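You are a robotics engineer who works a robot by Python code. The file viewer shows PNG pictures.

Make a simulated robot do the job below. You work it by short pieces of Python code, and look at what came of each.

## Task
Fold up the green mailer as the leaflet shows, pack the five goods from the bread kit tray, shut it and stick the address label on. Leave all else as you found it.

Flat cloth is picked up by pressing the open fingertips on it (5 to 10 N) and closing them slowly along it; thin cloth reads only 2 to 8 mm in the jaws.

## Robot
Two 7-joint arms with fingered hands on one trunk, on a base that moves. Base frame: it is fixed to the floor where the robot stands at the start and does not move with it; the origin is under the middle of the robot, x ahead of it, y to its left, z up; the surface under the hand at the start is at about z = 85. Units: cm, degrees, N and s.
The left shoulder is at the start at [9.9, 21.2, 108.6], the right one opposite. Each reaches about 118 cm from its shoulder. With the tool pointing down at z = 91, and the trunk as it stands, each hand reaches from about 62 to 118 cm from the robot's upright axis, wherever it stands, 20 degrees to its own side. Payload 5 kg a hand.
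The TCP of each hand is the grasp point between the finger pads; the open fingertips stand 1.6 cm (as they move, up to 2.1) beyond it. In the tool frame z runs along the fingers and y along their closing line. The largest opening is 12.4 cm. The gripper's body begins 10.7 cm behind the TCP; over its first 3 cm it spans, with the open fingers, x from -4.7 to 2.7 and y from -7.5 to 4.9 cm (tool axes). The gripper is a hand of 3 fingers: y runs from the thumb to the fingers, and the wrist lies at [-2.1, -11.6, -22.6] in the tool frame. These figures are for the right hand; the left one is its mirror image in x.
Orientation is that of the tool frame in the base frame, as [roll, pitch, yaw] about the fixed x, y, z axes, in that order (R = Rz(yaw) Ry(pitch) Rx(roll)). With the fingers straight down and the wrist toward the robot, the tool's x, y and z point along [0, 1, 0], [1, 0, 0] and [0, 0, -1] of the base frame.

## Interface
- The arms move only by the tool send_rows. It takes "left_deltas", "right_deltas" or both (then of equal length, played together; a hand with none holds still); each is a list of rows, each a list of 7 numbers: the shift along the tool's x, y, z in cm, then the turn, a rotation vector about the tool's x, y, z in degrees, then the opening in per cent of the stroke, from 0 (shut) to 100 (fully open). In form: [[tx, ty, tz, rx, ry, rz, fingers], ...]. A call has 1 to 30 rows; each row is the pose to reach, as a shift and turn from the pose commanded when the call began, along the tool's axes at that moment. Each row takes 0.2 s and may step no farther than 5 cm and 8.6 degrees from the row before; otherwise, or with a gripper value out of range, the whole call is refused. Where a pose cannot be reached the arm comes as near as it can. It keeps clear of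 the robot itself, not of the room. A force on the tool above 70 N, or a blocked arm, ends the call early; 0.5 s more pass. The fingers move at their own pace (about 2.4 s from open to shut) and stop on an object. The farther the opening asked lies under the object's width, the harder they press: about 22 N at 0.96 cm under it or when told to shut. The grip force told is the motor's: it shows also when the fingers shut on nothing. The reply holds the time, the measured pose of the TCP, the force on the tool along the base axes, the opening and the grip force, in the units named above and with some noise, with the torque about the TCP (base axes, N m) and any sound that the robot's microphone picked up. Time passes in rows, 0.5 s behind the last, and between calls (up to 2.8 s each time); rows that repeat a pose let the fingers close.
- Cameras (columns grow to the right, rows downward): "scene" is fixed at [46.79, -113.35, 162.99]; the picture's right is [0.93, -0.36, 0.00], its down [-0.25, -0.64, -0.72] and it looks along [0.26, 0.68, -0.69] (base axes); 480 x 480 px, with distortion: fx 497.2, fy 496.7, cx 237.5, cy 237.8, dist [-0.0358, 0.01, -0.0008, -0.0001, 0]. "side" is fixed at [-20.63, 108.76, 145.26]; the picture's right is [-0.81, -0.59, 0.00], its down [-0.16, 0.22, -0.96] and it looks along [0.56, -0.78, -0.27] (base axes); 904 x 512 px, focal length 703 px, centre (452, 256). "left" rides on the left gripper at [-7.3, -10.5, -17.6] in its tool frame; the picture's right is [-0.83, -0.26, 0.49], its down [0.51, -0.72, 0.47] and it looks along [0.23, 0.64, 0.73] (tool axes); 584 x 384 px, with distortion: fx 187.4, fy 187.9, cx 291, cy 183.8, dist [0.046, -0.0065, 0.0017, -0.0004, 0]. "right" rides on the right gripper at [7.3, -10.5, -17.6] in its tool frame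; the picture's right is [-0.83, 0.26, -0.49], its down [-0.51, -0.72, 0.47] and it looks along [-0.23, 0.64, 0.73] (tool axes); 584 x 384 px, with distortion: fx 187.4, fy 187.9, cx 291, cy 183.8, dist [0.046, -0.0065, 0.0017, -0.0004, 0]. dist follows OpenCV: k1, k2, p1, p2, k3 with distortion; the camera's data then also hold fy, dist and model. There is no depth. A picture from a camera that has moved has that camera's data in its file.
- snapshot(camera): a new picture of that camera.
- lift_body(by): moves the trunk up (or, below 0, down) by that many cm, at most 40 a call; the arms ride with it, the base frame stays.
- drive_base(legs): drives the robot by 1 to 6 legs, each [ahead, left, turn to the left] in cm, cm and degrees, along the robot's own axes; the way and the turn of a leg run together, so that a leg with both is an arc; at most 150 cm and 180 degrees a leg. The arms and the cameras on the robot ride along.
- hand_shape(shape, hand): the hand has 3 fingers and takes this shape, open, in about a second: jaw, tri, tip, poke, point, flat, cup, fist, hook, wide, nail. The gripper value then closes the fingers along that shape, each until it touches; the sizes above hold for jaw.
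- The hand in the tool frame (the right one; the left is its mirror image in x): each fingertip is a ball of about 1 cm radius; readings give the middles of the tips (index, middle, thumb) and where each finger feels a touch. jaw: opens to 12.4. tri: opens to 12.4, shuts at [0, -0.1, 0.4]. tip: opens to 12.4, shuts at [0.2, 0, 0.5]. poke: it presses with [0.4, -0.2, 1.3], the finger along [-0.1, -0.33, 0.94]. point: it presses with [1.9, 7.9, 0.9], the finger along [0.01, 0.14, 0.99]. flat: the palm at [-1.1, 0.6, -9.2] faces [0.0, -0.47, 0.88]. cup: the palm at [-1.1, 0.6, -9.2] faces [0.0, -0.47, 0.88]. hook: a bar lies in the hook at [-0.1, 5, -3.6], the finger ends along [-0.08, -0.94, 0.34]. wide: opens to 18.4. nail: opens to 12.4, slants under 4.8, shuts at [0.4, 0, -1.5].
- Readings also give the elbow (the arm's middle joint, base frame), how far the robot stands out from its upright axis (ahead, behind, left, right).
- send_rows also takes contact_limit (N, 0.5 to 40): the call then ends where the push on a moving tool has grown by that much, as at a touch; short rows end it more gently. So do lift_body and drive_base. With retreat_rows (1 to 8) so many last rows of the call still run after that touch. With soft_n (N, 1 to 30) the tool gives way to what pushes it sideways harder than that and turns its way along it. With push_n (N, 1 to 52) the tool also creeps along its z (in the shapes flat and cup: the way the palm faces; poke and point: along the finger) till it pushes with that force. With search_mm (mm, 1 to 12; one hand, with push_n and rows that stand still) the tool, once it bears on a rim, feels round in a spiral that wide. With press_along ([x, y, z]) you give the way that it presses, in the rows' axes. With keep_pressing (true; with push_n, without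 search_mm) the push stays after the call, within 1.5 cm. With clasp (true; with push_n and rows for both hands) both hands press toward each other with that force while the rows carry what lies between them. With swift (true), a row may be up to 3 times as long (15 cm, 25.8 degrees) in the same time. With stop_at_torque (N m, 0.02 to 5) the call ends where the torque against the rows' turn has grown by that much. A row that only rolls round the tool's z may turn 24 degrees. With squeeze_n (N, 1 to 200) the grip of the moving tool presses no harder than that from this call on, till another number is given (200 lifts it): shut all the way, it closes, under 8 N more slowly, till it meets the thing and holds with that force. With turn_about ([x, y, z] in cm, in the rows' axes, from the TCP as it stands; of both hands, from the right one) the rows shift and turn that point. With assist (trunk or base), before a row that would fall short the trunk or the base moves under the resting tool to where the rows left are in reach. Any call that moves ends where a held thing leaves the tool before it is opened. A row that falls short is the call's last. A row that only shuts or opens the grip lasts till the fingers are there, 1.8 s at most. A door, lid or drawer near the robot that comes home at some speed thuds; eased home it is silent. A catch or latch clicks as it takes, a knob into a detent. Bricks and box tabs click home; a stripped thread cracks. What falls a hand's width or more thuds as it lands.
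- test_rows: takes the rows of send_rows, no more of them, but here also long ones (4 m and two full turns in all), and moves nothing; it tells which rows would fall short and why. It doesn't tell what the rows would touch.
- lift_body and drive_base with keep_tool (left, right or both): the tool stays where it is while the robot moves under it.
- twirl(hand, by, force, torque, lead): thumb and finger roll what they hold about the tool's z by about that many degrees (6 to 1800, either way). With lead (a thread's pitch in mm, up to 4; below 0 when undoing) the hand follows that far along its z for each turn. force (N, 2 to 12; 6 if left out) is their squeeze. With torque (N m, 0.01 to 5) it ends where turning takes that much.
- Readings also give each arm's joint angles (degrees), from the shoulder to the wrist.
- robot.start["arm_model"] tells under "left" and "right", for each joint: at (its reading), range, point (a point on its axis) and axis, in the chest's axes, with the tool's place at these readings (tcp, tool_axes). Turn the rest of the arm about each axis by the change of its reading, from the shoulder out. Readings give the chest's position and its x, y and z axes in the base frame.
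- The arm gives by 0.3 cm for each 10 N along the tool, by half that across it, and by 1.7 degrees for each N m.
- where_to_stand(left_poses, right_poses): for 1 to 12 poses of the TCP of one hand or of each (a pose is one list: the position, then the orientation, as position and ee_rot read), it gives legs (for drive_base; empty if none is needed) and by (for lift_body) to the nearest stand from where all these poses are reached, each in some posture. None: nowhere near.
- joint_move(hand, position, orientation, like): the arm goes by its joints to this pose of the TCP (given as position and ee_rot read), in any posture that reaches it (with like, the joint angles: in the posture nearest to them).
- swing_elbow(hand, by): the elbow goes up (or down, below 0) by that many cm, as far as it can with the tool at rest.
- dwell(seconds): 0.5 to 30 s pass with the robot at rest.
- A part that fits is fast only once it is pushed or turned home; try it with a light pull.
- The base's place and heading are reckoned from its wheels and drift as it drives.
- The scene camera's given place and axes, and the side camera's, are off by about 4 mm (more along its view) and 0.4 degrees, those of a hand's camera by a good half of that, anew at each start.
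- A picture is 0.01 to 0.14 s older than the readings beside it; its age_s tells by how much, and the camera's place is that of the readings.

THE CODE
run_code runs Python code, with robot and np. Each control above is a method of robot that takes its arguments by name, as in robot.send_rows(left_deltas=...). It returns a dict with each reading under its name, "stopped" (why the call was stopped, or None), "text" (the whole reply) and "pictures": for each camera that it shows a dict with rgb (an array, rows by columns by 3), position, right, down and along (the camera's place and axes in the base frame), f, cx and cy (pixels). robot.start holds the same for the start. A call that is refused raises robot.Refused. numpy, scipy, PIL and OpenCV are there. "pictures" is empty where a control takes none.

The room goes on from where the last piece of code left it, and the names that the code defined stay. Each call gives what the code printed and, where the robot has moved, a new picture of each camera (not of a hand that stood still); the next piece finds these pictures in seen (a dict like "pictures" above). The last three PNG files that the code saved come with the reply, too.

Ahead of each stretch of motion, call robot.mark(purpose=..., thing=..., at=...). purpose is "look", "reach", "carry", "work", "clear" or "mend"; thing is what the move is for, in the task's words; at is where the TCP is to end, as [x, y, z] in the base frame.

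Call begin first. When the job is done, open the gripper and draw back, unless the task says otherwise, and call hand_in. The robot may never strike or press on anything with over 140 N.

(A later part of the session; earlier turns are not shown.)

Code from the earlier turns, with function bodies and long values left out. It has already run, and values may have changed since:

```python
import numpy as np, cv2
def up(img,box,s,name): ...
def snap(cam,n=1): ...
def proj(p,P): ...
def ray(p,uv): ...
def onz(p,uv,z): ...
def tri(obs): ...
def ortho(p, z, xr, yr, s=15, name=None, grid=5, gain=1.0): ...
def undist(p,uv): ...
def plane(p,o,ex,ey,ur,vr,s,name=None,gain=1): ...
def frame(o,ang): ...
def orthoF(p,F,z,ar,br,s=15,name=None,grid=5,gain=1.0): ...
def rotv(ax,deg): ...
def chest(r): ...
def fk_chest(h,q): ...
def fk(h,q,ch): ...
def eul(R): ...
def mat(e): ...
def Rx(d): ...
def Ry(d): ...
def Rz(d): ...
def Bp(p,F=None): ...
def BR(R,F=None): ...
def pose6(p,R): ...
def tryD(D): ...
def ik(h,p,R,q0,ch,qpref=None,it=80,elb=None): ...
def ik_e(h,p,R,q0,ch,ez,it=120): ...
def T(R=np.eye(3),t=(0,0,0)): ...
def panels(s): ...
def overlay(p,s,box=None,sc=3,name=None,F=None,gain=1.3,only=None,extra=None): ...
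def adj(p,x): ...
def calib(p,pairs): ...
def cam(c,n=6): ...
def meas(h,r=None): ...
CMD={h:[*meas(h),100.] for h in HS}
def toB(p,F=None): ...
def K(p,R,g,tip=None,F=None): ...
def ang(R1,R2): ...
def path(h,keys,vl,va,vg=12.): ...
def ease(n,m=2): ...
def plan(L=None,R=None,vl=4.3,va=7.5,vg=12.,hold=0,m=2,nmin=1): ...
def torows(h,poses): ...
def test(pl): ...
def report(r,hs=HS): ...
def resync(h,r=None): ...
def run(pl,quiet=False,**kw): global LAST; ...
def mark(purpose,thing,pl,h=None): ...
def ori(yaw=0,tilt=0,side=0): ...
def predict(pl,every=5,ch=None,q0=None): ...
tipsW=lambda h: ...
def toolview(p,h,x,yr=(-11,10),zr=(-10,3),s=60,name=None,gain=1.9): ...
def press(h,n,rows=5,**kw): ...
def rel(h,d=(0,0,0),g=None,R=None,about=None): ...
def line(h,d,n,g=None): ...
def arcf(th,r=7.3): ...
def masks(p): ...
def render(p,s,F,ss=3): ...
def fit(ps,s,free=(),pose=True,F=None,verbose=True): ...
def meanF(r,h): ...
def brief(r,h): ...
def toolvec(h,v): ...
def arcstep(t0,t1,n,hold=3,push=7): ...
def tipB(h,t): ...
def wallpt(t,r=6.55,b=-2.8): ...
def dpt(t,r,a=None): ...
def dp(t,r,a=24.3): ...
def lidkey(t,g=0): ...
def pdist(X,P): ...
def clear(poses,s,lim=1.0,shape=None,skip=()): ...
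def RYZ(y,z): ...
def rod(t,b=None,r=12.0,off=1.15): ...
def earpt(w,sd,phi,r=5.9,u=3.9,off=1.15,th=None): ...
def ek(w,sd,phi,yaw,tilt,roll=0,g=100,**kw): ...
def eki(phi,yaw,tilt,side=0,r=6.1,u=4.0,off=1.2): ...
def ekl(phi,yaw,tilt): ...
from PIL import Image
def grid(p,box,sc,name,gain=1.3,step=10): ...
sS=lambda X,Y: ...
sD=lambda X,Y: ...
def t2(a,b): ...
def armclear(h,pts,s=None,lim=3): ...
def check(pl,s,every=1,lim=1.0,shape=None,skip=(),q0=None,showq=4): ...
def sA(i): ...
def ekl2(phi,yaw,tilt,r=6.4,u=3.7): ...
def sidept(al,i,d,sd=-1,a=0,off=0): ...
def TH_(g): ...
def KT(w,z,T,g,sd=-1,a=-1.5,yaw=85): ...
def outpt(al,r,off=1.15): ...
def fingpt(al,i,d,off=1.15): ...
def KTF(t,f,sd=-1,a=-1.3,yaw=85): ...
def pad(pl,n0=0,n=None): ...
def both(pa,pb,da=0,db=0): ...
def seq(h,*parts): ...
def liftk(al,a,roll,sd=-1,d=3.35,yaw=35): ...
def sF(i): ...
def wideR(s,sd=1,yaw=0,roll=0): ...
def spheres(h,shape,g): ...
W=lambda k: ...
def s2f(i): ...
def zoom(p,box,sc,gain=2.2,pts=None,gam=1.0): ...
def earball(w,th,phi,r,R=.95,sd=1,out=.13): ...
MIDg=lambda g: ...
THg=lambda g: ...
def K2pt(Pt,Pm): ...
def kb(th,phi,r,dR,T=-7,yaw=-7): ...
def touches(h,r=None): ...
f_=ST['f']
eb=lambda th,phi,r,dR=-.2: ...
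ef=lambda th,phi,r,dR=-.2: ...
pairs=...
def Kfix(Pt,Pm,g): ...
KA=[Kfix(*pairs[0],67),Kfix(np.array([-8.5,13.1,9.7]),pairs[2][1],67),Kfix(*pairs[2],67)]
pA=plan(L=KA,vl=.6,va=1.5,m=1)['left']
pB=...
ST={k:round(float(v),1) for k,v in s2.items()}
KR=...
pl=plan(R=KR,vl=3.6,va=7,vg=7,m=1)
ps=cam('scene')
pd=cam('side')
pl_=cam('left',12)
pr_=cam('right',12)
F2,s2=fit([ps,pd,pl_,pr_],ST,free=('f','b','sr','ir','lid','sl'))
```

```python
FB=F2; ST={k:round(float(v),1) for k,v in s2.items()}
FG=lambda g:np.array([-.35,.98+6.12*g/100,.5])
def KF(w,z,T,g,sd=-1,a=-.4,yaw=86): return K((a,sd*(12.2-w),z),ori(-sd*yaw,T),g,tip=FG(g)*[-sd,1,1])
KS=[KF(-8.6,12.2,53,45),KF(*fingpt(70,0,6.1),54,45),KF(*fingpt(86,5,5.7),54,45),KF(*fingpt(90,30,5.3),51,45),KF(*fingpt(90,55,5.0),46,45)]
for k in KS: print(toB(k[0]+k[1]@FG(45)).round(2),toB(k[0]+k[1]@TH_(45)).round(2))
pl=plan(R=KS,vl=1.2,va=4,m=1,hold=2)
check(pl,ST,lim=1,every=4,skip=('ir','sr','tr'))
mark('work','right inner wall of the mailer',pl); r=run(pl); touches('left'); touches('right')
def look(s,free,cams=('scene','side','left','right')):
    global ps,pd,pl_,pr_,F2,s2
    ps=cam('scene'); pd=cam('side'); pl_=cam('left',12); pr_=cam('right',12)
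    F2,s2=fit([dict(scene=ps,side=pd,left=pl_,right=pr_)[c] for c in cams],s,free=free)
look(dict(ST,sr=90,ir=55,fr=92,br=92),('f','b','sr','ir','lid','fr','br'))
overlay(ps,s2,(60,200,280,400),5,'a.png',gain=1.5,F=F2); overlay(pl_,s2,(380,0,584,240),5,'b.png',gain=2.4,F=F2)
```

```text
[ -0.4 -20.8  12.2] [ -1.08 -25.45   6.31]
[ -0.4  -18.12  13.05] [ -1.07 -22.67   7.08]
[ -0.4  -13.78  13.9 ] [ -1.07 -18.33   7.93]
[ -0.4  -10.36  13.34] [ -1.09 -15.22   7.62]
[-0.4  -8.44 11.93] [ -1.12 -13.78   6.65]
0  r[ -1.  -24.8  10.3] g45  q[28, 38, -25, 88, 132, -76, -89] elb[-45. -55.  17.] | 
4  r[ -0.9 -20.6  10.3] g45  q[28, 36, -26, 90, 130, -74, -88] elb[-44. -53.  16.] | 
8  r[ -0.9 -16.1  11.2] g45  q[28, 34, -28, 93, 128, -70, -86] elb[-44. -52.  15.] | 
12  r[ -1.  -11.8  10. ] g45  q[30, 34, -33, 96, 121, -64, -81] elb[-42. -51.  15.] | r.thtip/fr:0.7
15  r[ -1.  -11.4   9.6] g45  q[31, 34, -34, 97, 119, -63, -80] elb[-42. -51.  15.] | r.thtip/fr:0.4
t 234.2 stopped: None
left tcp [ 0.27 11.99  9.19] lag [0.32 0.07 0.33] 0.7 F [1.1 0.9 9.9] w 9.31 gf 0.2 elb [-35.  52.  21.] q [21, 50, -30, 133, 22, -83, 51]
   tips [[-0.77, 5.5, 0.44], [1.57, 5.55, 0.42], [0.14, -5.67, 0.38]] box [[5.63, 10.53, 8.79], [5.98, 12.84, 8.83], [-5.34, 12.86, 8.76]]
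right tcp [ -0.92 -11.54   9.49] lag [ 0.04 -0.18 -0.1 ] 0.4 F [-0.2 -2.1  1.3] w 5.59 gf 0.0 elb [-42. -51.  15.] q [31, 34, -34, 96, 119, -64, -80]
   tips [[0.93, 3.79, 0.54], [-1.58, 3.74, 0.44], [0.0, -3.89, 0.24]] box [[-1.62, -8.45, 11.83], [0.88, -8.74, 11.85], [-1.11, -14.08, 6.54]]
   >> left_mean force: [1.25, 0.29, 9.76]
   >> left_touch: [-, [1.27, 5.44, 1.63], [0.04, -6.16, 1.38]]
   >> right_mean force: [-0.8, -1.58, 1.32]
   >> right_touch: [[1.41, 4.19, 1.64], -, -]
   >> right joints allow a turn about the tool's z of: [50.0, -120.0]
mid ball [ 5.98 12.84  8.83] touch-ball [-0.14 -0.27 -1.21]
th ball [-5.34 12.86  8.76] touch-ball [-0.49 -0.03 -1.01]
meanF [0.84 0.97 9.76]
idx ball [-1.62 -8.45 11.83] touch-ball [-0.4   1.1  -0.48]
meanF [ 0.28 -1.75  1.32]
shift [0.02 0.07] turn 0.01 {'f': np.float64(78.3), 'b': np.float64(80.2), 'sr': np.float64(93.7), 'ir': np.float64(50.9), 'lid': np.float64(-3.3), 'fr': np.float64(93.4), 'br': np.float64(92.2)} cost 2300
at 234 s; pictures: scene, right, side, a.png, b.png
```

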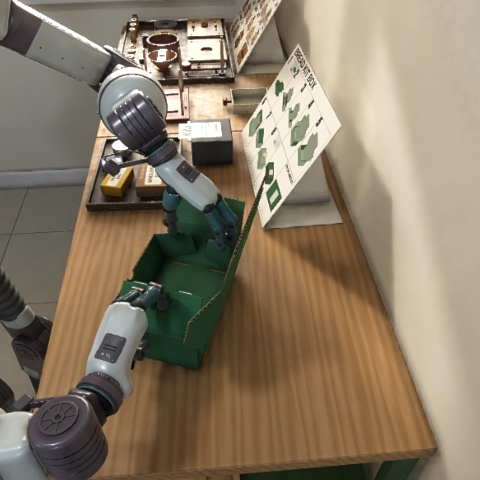

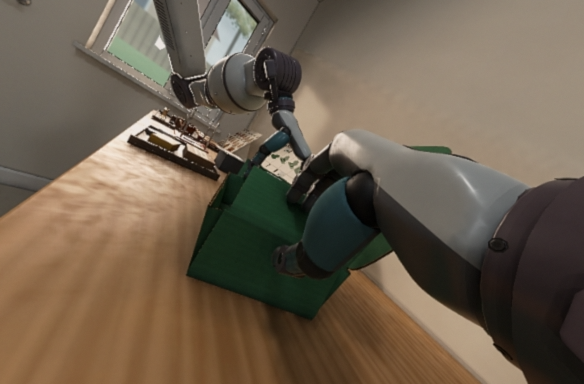

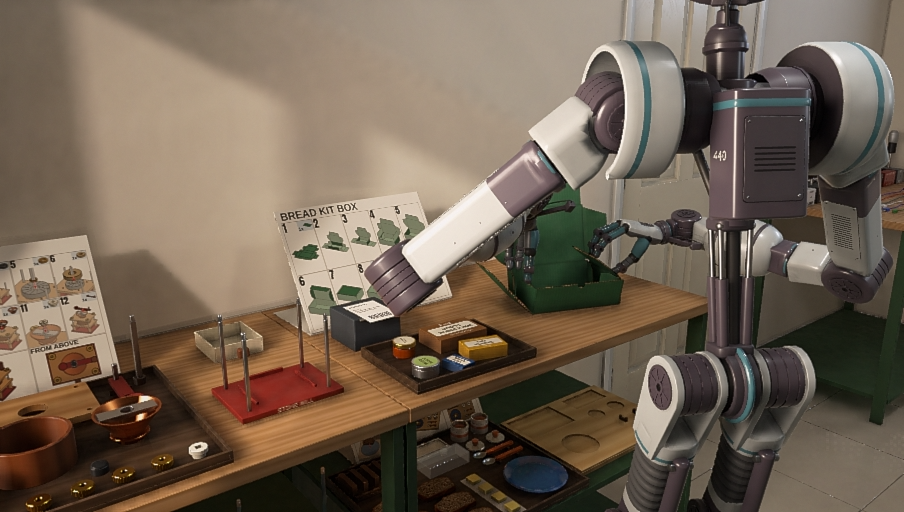

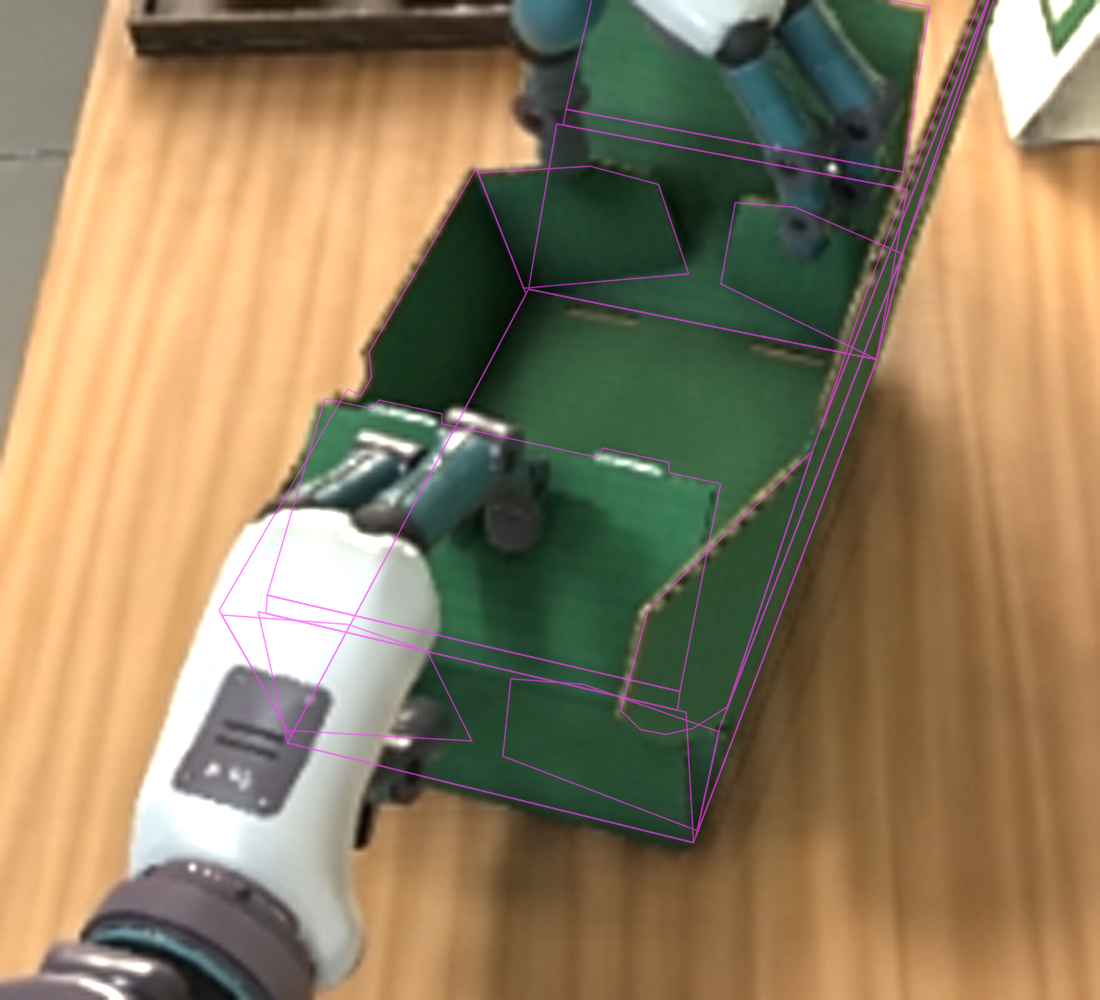

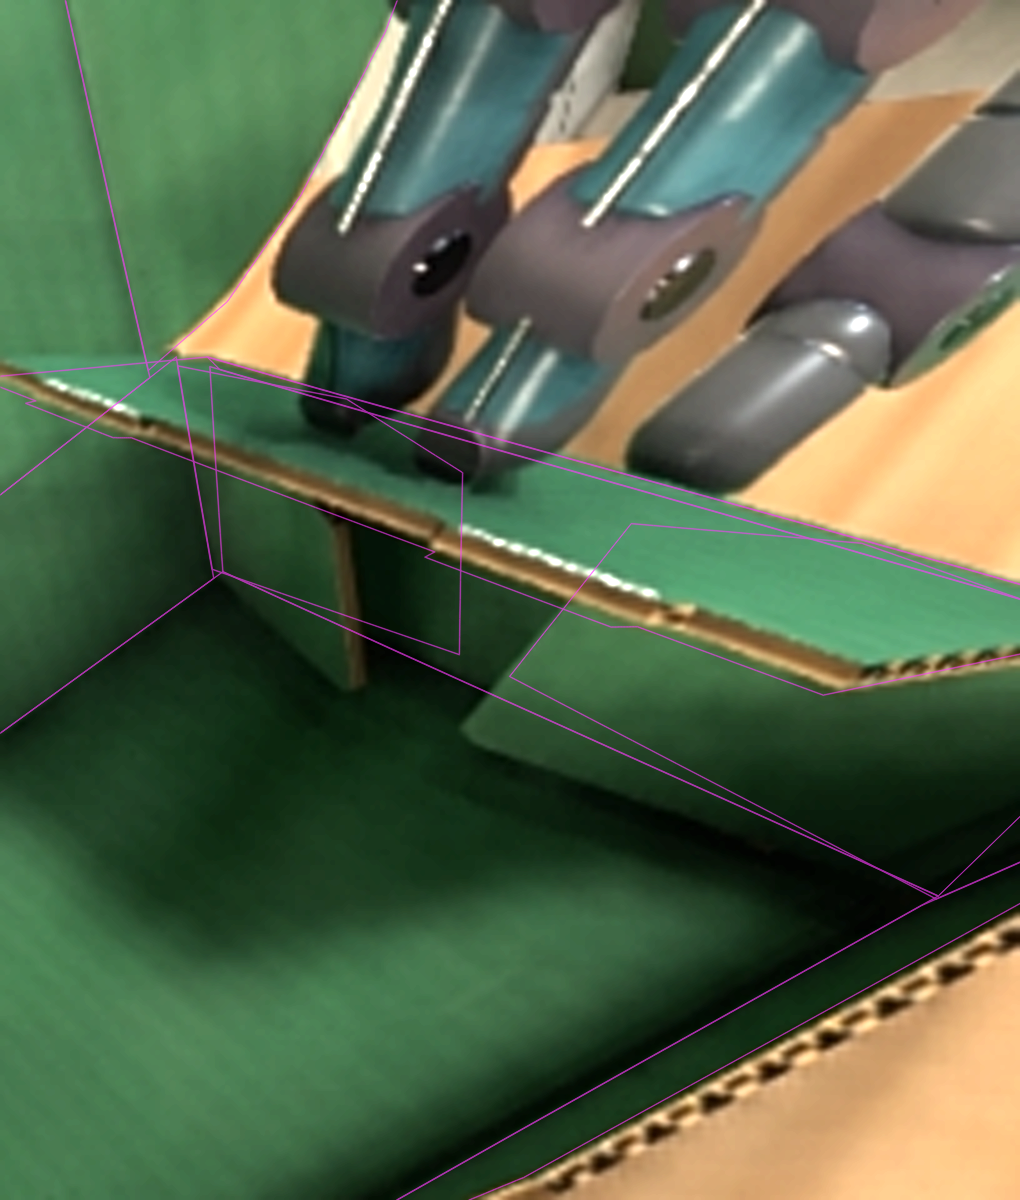

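```python
FB=F2; ST={k:round(float(v),1) for k,v in s2.items()}
p,R,g=CMD['left']; Pm0=toB(p+R@MIDg(g)); Pt0=toB(p+R@THg(g)); print(Pt0.round(2),Pm0.round(2))
pL=[K2pt(Pt0+u*np.array([1.0,-.35,-.42]),Pm0+u*np.array([-.8,-.3,-.24]))[0] for u in (.25,.5,.75,1,1,1,1)]
pR=plan(R=[KF(*fingpt(90,66,5.0),43,45)],vl=.3,va=2,m=0)['right']; pR=pR+[pR[-1]]*(7-len(pR))
pl={'left':pL,'right':pR}; print([round(k[2],1) for k in pL],len(pR))
mark('work','right inner wall of the mailer',pl,'right'); r=run(pl); touches('left'); touches('right')
look(dict(ST,sr=91,ir=63,fr=105,br=105,f=85,b=86),('f','b','sr','ir','lid'))
overlay(ps,s2,(60,200,280,400),5,'a.png',gain=1.5,F=F2); overlay(pl_,s2,(380,0,584,240),5,'b.png',gain=2.8,F=F2)
```

```text
[-5.7  12.55  8.5 ] [ 5.66 12.66  8.43]
[48.1, 45.6, 43.1, 40.6, 40.6, 40.6, 40.6] 7
t 235.9 stopped: None
left tcp [ 0.18 11.45  8.77] lag [ 0.18 -0.07  0.23] 0.6 F [ 2.5 -1.8  8.7] w 7.56 gf 0.1 elb [-35.  52.  21.] q [21, 51, -31, 133, 21, -81, 51]
   tips [[-0.79, 4.56, 0.47], [1.57, 4.71, 0.5], [-0.06, -4.98, 0.31]] box [[4.58, 10.0, 8.42], [5.08, 12.31, 8.41], [-4.75, 12.12, 8.32]]
right tcp [ -0.82 -10.91   8.93] lag [ 0.14 -0.15 -0.06] 0.3 F [-0.6  0.   1.7] w 5.56 gf 0.0 elb [-41. -52.  15.] q [32, 34, -36, 97, 116, -62, -78]
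   tips [[0.75, 3.8, 0.45], [-1.58, 3.74, 0.44], [0.0, -3.89, 0.24]] box [[-1.34, -7.79, 11.2], [0.98, -8.01, 11.17], [-1.02, -13.57, 6.09]]
   >> left_mean force: [1.87, -1.83, 7.69]
   >> left_touch: [-, [1.81, 4.61, 1.55], [0.01, -5.45, 1.4]]
   >> right_mean force: [-0.86, -0.65, 1.54]
   >> right_touch: [-, [-1.0, 3.59, 1.63], -]
   >> left joints allow a turn about the tool's z of: [250.0, -40.0]
   >> right joints allow a turn about the tool's z of: [50.0, -130.0]
mid ball [ 5.08 12.31  8.41] touch-ball [-0.03  0.25 -1.05]
th ball [-4.75 12.12  8.32] touch-ball [-0.42  0.14 -1.1 ]
meanF [ 2.59 -0.38  7.69]
mid ball [ 0.98 -8.01 11.17] touch-ball [-0.53  0.75 -0.97]
meanF [-0.31 -1.03  1.54]
shift [-0.26  0.28] turn 1.58 {'f': np.float64(90.4), 'b': np.float64(87.0), 'sr': np.float64(90.7), 'ir': np.float64(68.3), 'lid': np.float64(-3.7)} cost 2370
at 236 s; pictures: scene, right, left, side, a.png, b.png
```

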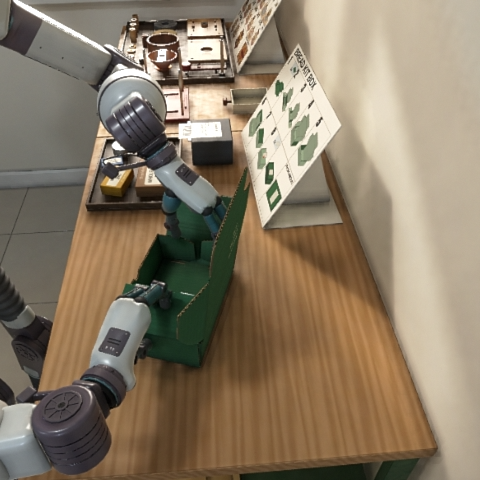

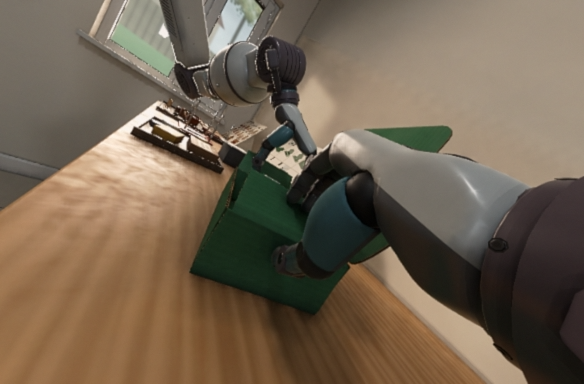

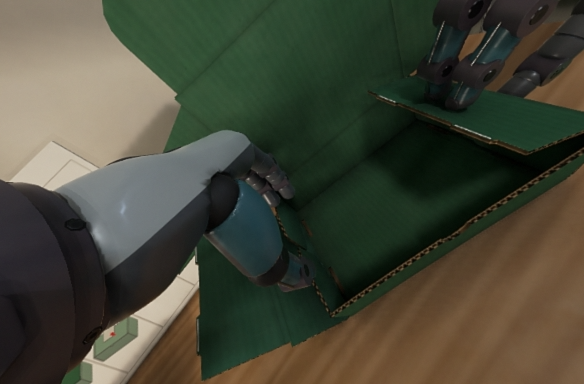

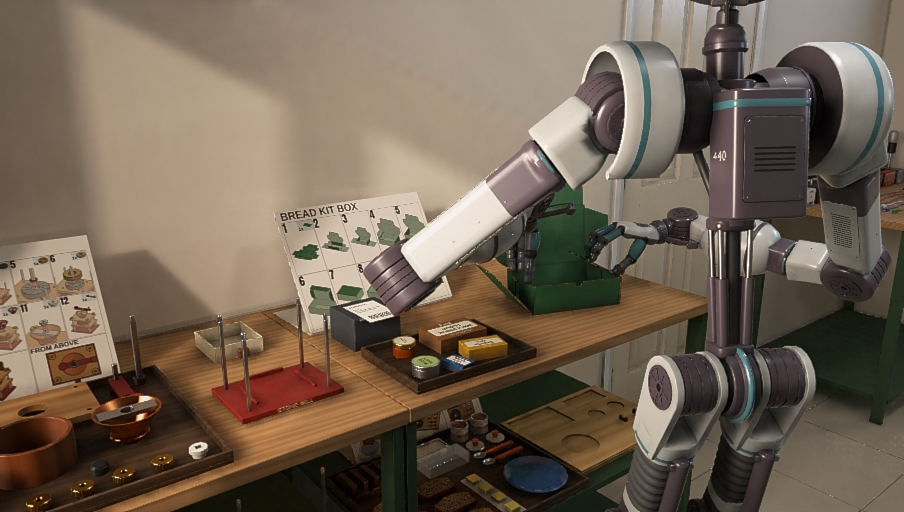

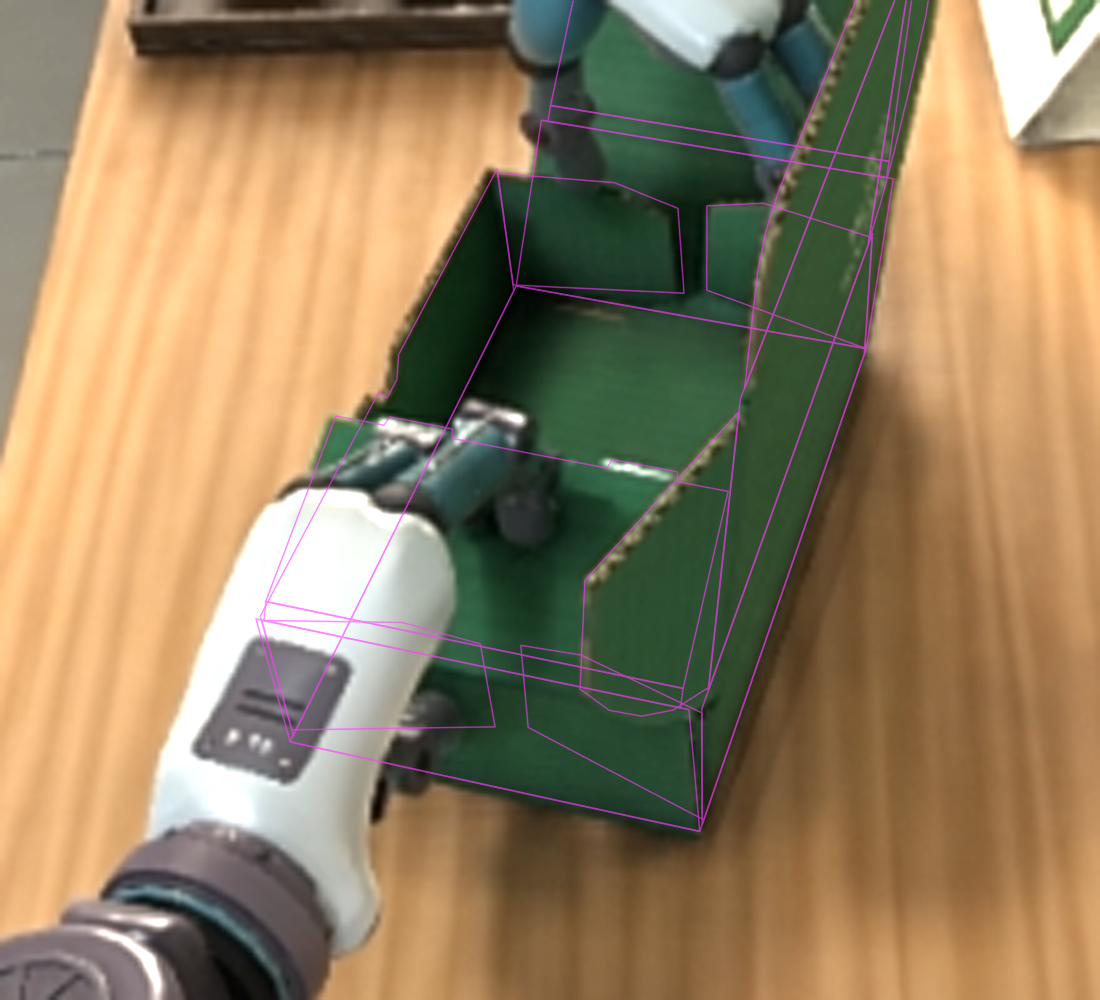

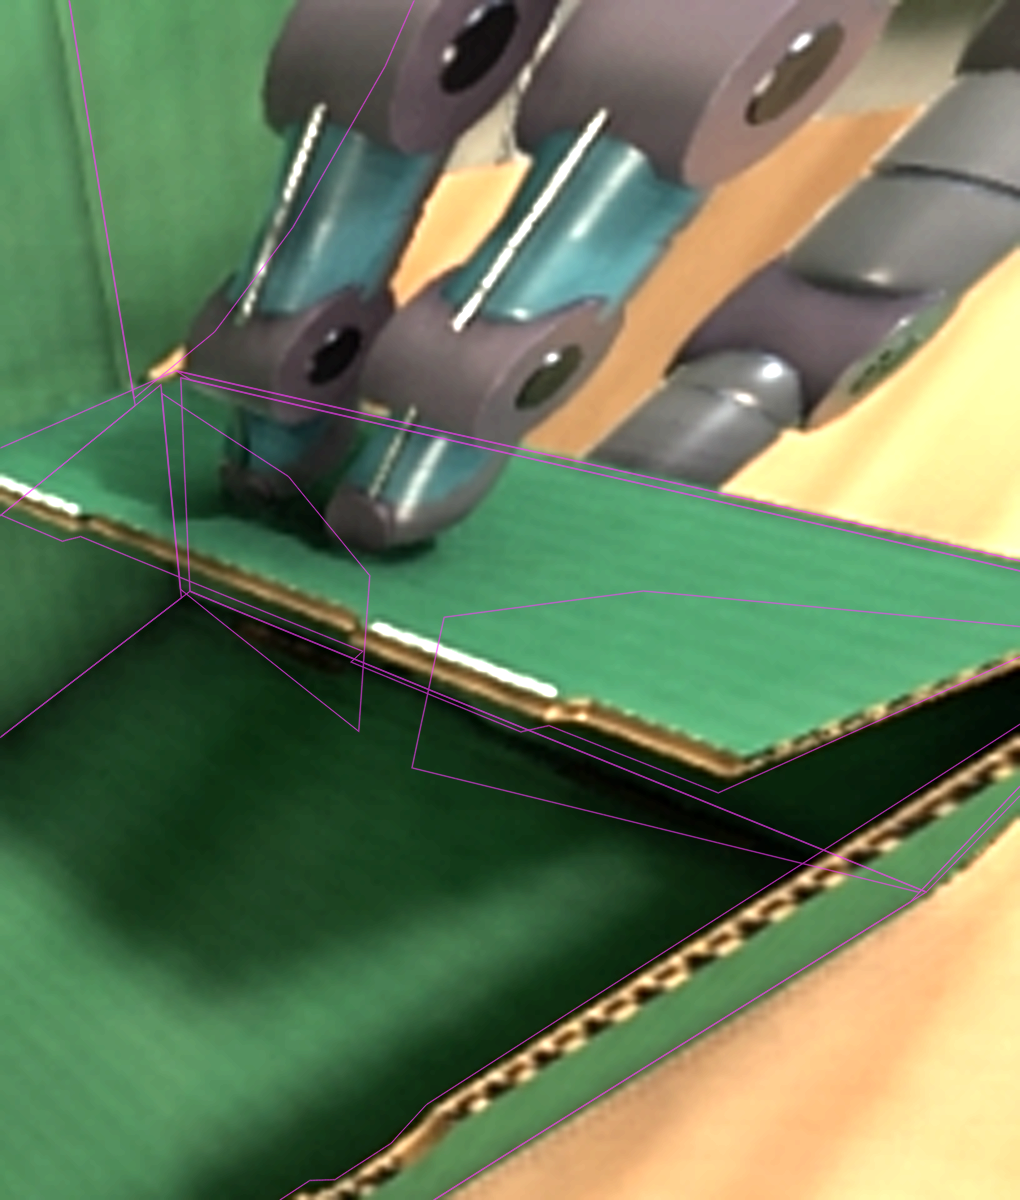

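```python
FB=F2; ST={k:round(float(v),1) for k,v in s2.items()}; ST.update(fl=86,bl=86,fr=90,br=90)
def KP(t,f,sd=-1,a=-.9,yaw=89):
    v=np.subtract(f,t); T=np.degrees(np.arctan2(v[1],v[0])); g=float(np.clip((np.hypot(*v)-2.03)/12.25*100,0,100)); return KF(f[0],f[1],T,g,sd,a,yaw)
p,R,g=CMD['right']; print(toB(p+R@FG(g)).round(2),toB(p+R@TH_(g)).round(2))
ROLL=[((-1.35,5.7),90,4.8),((-1.22,5.0),120,4.7),((-1.2,4.4),145,4.5),((-1.2,3.9),162,4.4)]
KS=[KP(t,fingpt(90,i,d,1.22)) for t,i,d in ROLL]; print([round(k[2]) for k in KS])
pl=plan(R=KS,vl=1.0,va=4.5,vg=4,m=1,hold=2)
check(pl,ST,lim=1.5,every=2,skip=('ir','sr','tr','fr','br')); print([round(k[2],1) for k in pl['right']])
```

```text
[-0.36 -7.99 11.17] [ -1.25 -13.57   6.18]
[45, 38, 28, 19]
0  r[ -1.1 -10.9   8.9] g45  q[33, 34, -37, 98, 114, -63, -76] elb[-42. -51.  16.] | 
2  r[ -1.3 -10.6   8.3] g45  | 
4  r[ -1.3 -10.4   7.6] g44  q[41, 36, -46, 101, 100, -65, -64] elb[-38. -53.  19.] | 
6  r[ -1.3 -10.2   6.6] g40  | 
8  r[ -1.3 -10.4   5.6] g33  q[48, 35, -54, 104, 85, -69, -50] elb[-34. -53.  22.] | 
10  r[ -1.3 -10.8   4.8] g25  | 
12  r[ -1.3 -11.1   4.4] g19  q[51, 34, -58, 105, 78, -72, -45] elb[-32. -52.  23.] | 
14  r[ -1.3 -11.1   4.4] g19  q[51, 34, -58, 105, 78, -72, -45] elb[-32. -52.  23.] | 
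[45.0, 45.0, 44.9, 44.8, 44.2, 42.2, 39.6, 36.6, 32.8, 29.0, 25.2, 21.4, 19.4, 19.4, 19.4]
at 236 s; pictures: none, as the robot has not moved
```

```python
pl={'right':[(p,R,45. if g>44 else g) for p,R,g in pl['right']]}
mark('work','right inner wall of the mailer',pl); r=run(pl); touches('left'); touches('right')
look(dict(ST,sr=90,ir=160),('f','b','sr','ir','lid'))
overlay(ps,s2,(60,200,280,400),5,'a.png',gain=1.5,F=F2); overlay(pl_,s2,(380,0,584,240),5,'b.png',gain=3.2,F=F2)
```

```text
t 239.0 stopped: stopped in row 14 (right hand): the held thing left the tool; the commanded pose is now the measured one
left tcp [ 0.62 11.17  8.7 ] lag [ 0.05 -0.07  0.16] 0.6 F [0.3 0.2 3.1] w 7.07 gf 0.4 elb [-33.  52.  21.] q [21, 51, -31, 133, 21, -81, 51]
   tips [[-0.79, 4.56, 0.47], [1.46, 4.65, 0.38], [-0.01, -4.51, 0.28]] box [[4.99, 9.59, 8.35], [5.47, 11.79, 8.46], [-3.81, 11.94, 8.29]]
right tcp [ -1.22 -10.96   4.51] lag [0. 0. 0.] 0.0 F [1.1 1.6 0.5] w 3.57 gf 4.5 elb [-32. -52.  23.] q [51, 34, -58, 104, 79, -72, -46]
   tips [[0.8, 2.71, 0.5], [-1.47, 2.79, 0.4], [0.12, -2.51, 0.19]] box [[-1.96, -8.23, 4.02], [0.31, -8.21, 4.12], [-1.4, -13.47, 4.31]]
   >> left_touch: [-, [1.75, 8.37, -4.39], [0.18, -5.06, 1.48]]
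   >> right_touch: [[0.86, 1.96, 0.91], [-1.47, 1.97, 0.93], [0.15, -1.52, 0.31]]
   >> right joints allow a turn about the tool's z of: [170.0, -160.0]
   >> stopped in row 14 (right hand): the held thing left the tool; the commanded pose is now the measured one
mid ball [ 5.47 11.79  8.46] touch-ball [ 3.58 -0.36  4.87]
th ball [-3.81 11.94  8.29] touch-ball [-0.47  0.28 -1.21]
meanF None
idx ball [-1.96 -8.23  4.02] touch-ball [-0.08 -0.75 -0.41]
mid ball [ 0.31 -8.21  4.12] touch-ball [-0.02 -0.82 -0.53]
th ball [ -1.4  -13.47   4.31] touch-ball [-0.01  0.99 -0.12]
meanF None
shift [-0.16  0.02] turn -0.01 {'f': np.float64(91.8), 'b': np.float64(90.7), 'sr': np.float64(88.5), 'ir': np.float64(161.4), 'lid': np.float64(-9.5)} cost 2885
at 239 s; pictures: scene, right, left, side, a.png, b.png
```

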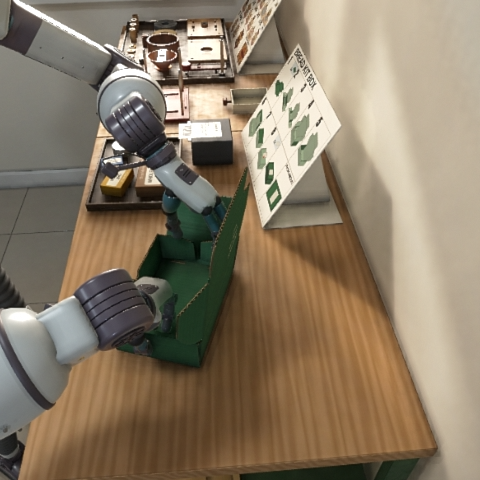

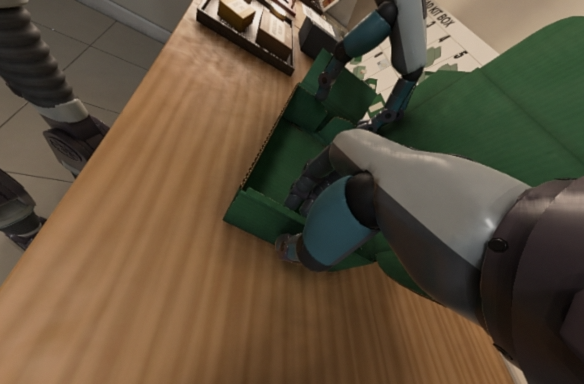

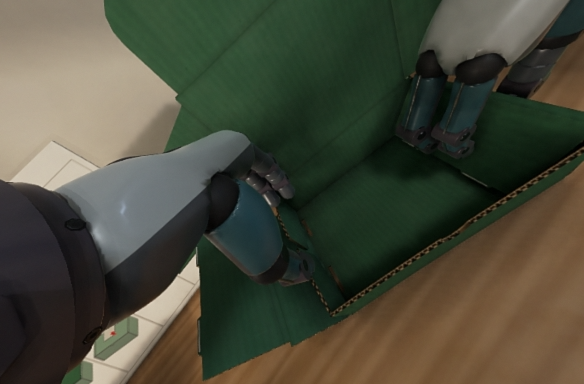

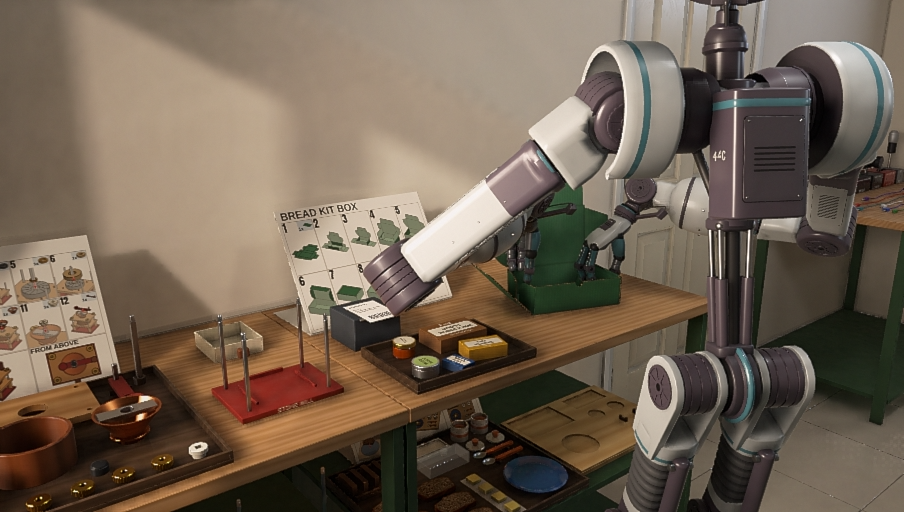

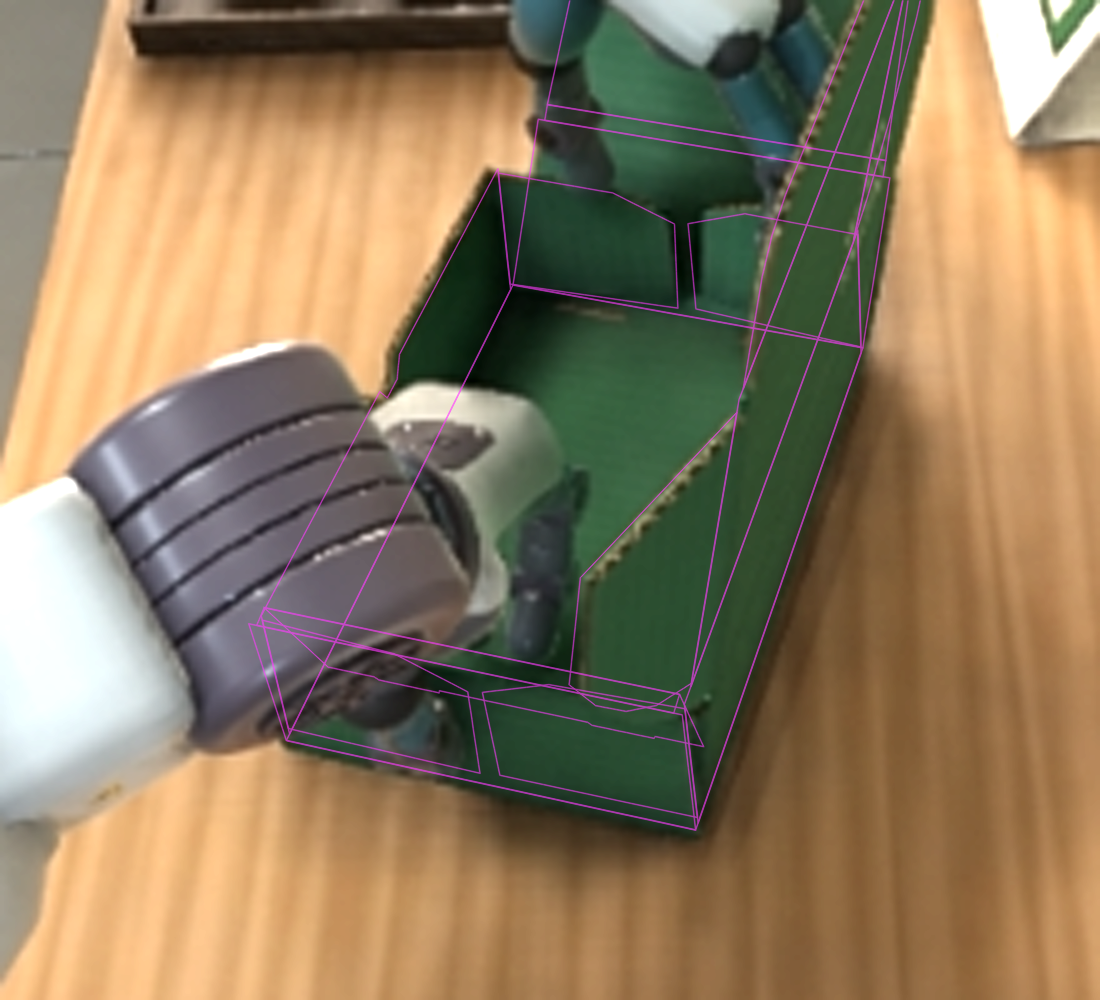

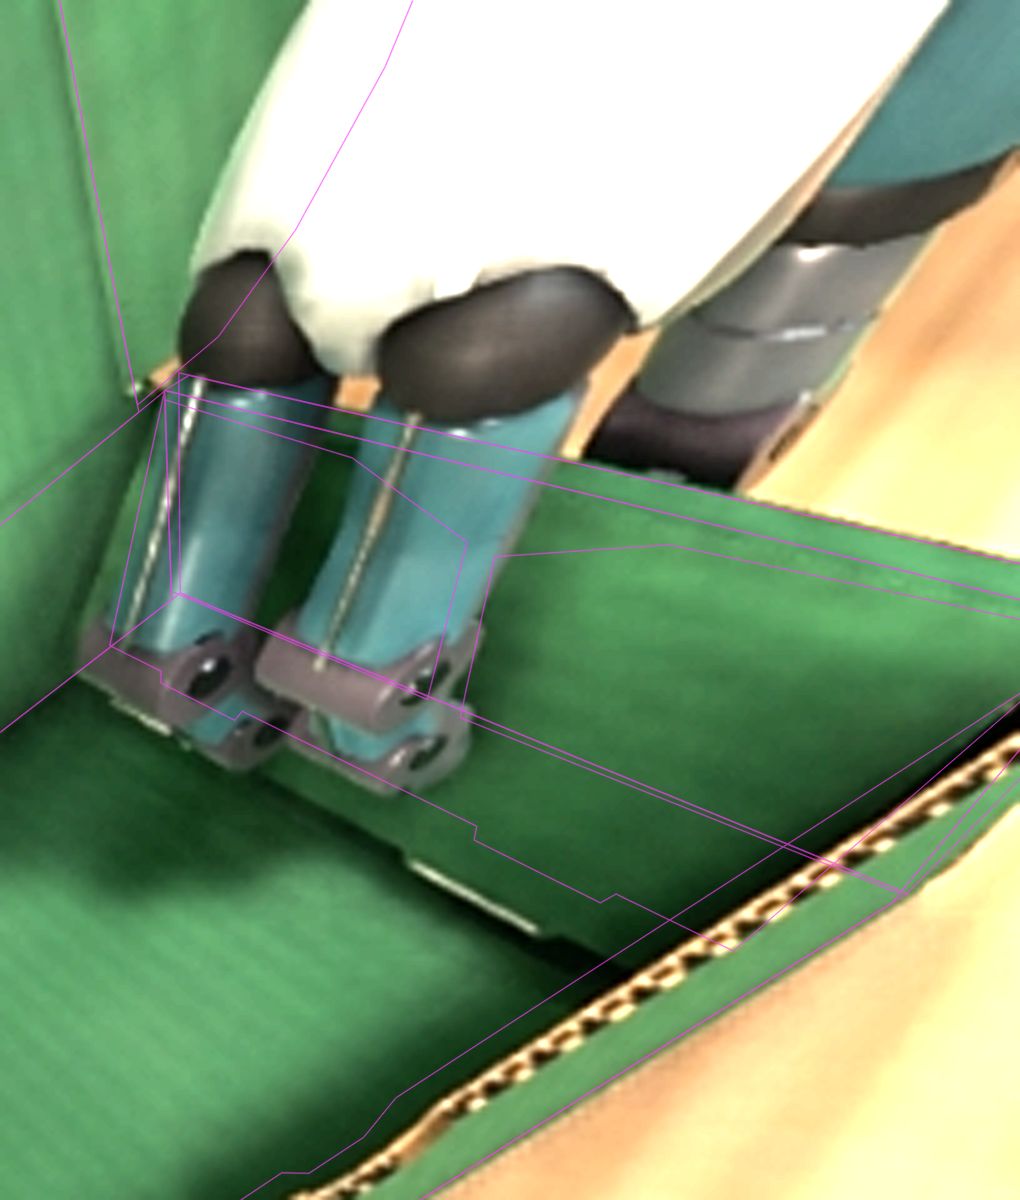

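```python
FB=F2; ST={k:round(float(v),1) for k,v in s2.items()}
p0=toB(CMD['right'][0]); print(p0.round(2))
Rr=ori(89,0)
rows=[K(p0*(1-u)+u*np.array([p0[0],-11.9,3.9]),Rr,g) for u,g in [(.25,22),(.5,16),(.75,10),(1,4),(1,0),(1,0),(1,0),(1,0)]]
pl={'right':rows}
mark('work','right inner wall of the mailer, tabs into the slots',pl); r=run(pl,squeeze_n=16); touches('left'); touches('right')
look(dict(ST,sr=90,ir=178),('f','b','sr','lid'))
overlay(ps,s2,(60,200,280,400),5,'a.png',gain=1.5,F=F2); Image.fromarray(zoom(pl_,(370,50,570,220),6,3.5)).save('b.png')
```

```text
[ -1.06 -10.98   4.51]
t 241.0 stopped: None
left tcp [ 0.8  11.12  8.69] lag [ 0.06 -0.09  0.15] 0.7 F [ 1.1 -0.4  4.6] w 7.13 gf 1.0 elb [-33.  53.  22.] q [21, 50, -32, 133, 21, -81, 51]
   tips [[-0.79, 4.56, 0.47], [1.46, 4.65, 0.38], [-0.1, -4.6, 0.3]] box [[5.16, 9.55, 8.34], [5.64, 11.75, 8.44], [-3.74, 11.82, 8.27]]
right tcp [ -1.   -11.93   4.02] lag [ 0.07 -0.03  0.12] 0.7 F [-0.3  2.9  2.3] w 2.12 gf 15.6 elb [-32. -53.  22.] q [50, 35, -57, 104, 79, -71, -47]
   tips [[0.9, 1.91, 0.55], [-1.47, 2.08, 0.37], [0.09, -1.59, 0.24]] box [[-1.85, -10.0, 3.49], [0.52, -9.89, 3.66], [-1.13, -13.52, 3.77]]
   >> left_mean force: [-0.57, -1.09, 5.11]
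   >> left_touch: [-, [1.71, 8.24, -4.35], [0.08, -5.02, 1.47]]
   >> right_mean force: [2.58, 2.78, 2.45]
   >> right_touch: [[0.87, 1.26, 0.65], [-1.63, 1.24, 0.6], [0.12, -0.79, 0.25]]
   >> right joints allow a turn about the tool's z of: [180.0, -160.0]
mid ball [ 5.64 11.75  8.44] touch-ball [ 3.45 -0.38  4.82]
th ball [-3.74 11.82  8.27] touch-ball [-0.35  0.25 -1.18]
meanF [ 0.15 -1.22  5.11]
idx ball [ -1.85 -10.     3.49] touch-ball [ 0.01 -0.65 -0.11]
mid ball [ 0.52 -9.89  3.66] touch-ball [ 0.14 -0.84 -0.24]
th ball [ -1.13 -13.52   3.77] touch-ball [-0.01  0.8  -0.  ]
meanF [0.56 3.75 2.45]
shift [ 0.07 -0.23] turn 0.29 {'f': np.float64(90.6), 'b': np.float64(87.0), 'sr': np.float64(88.7), 'lid': np.float64(-5.0)} cost 2373
at 241 s; pictures: scene, right, side, a.png, b.png
```

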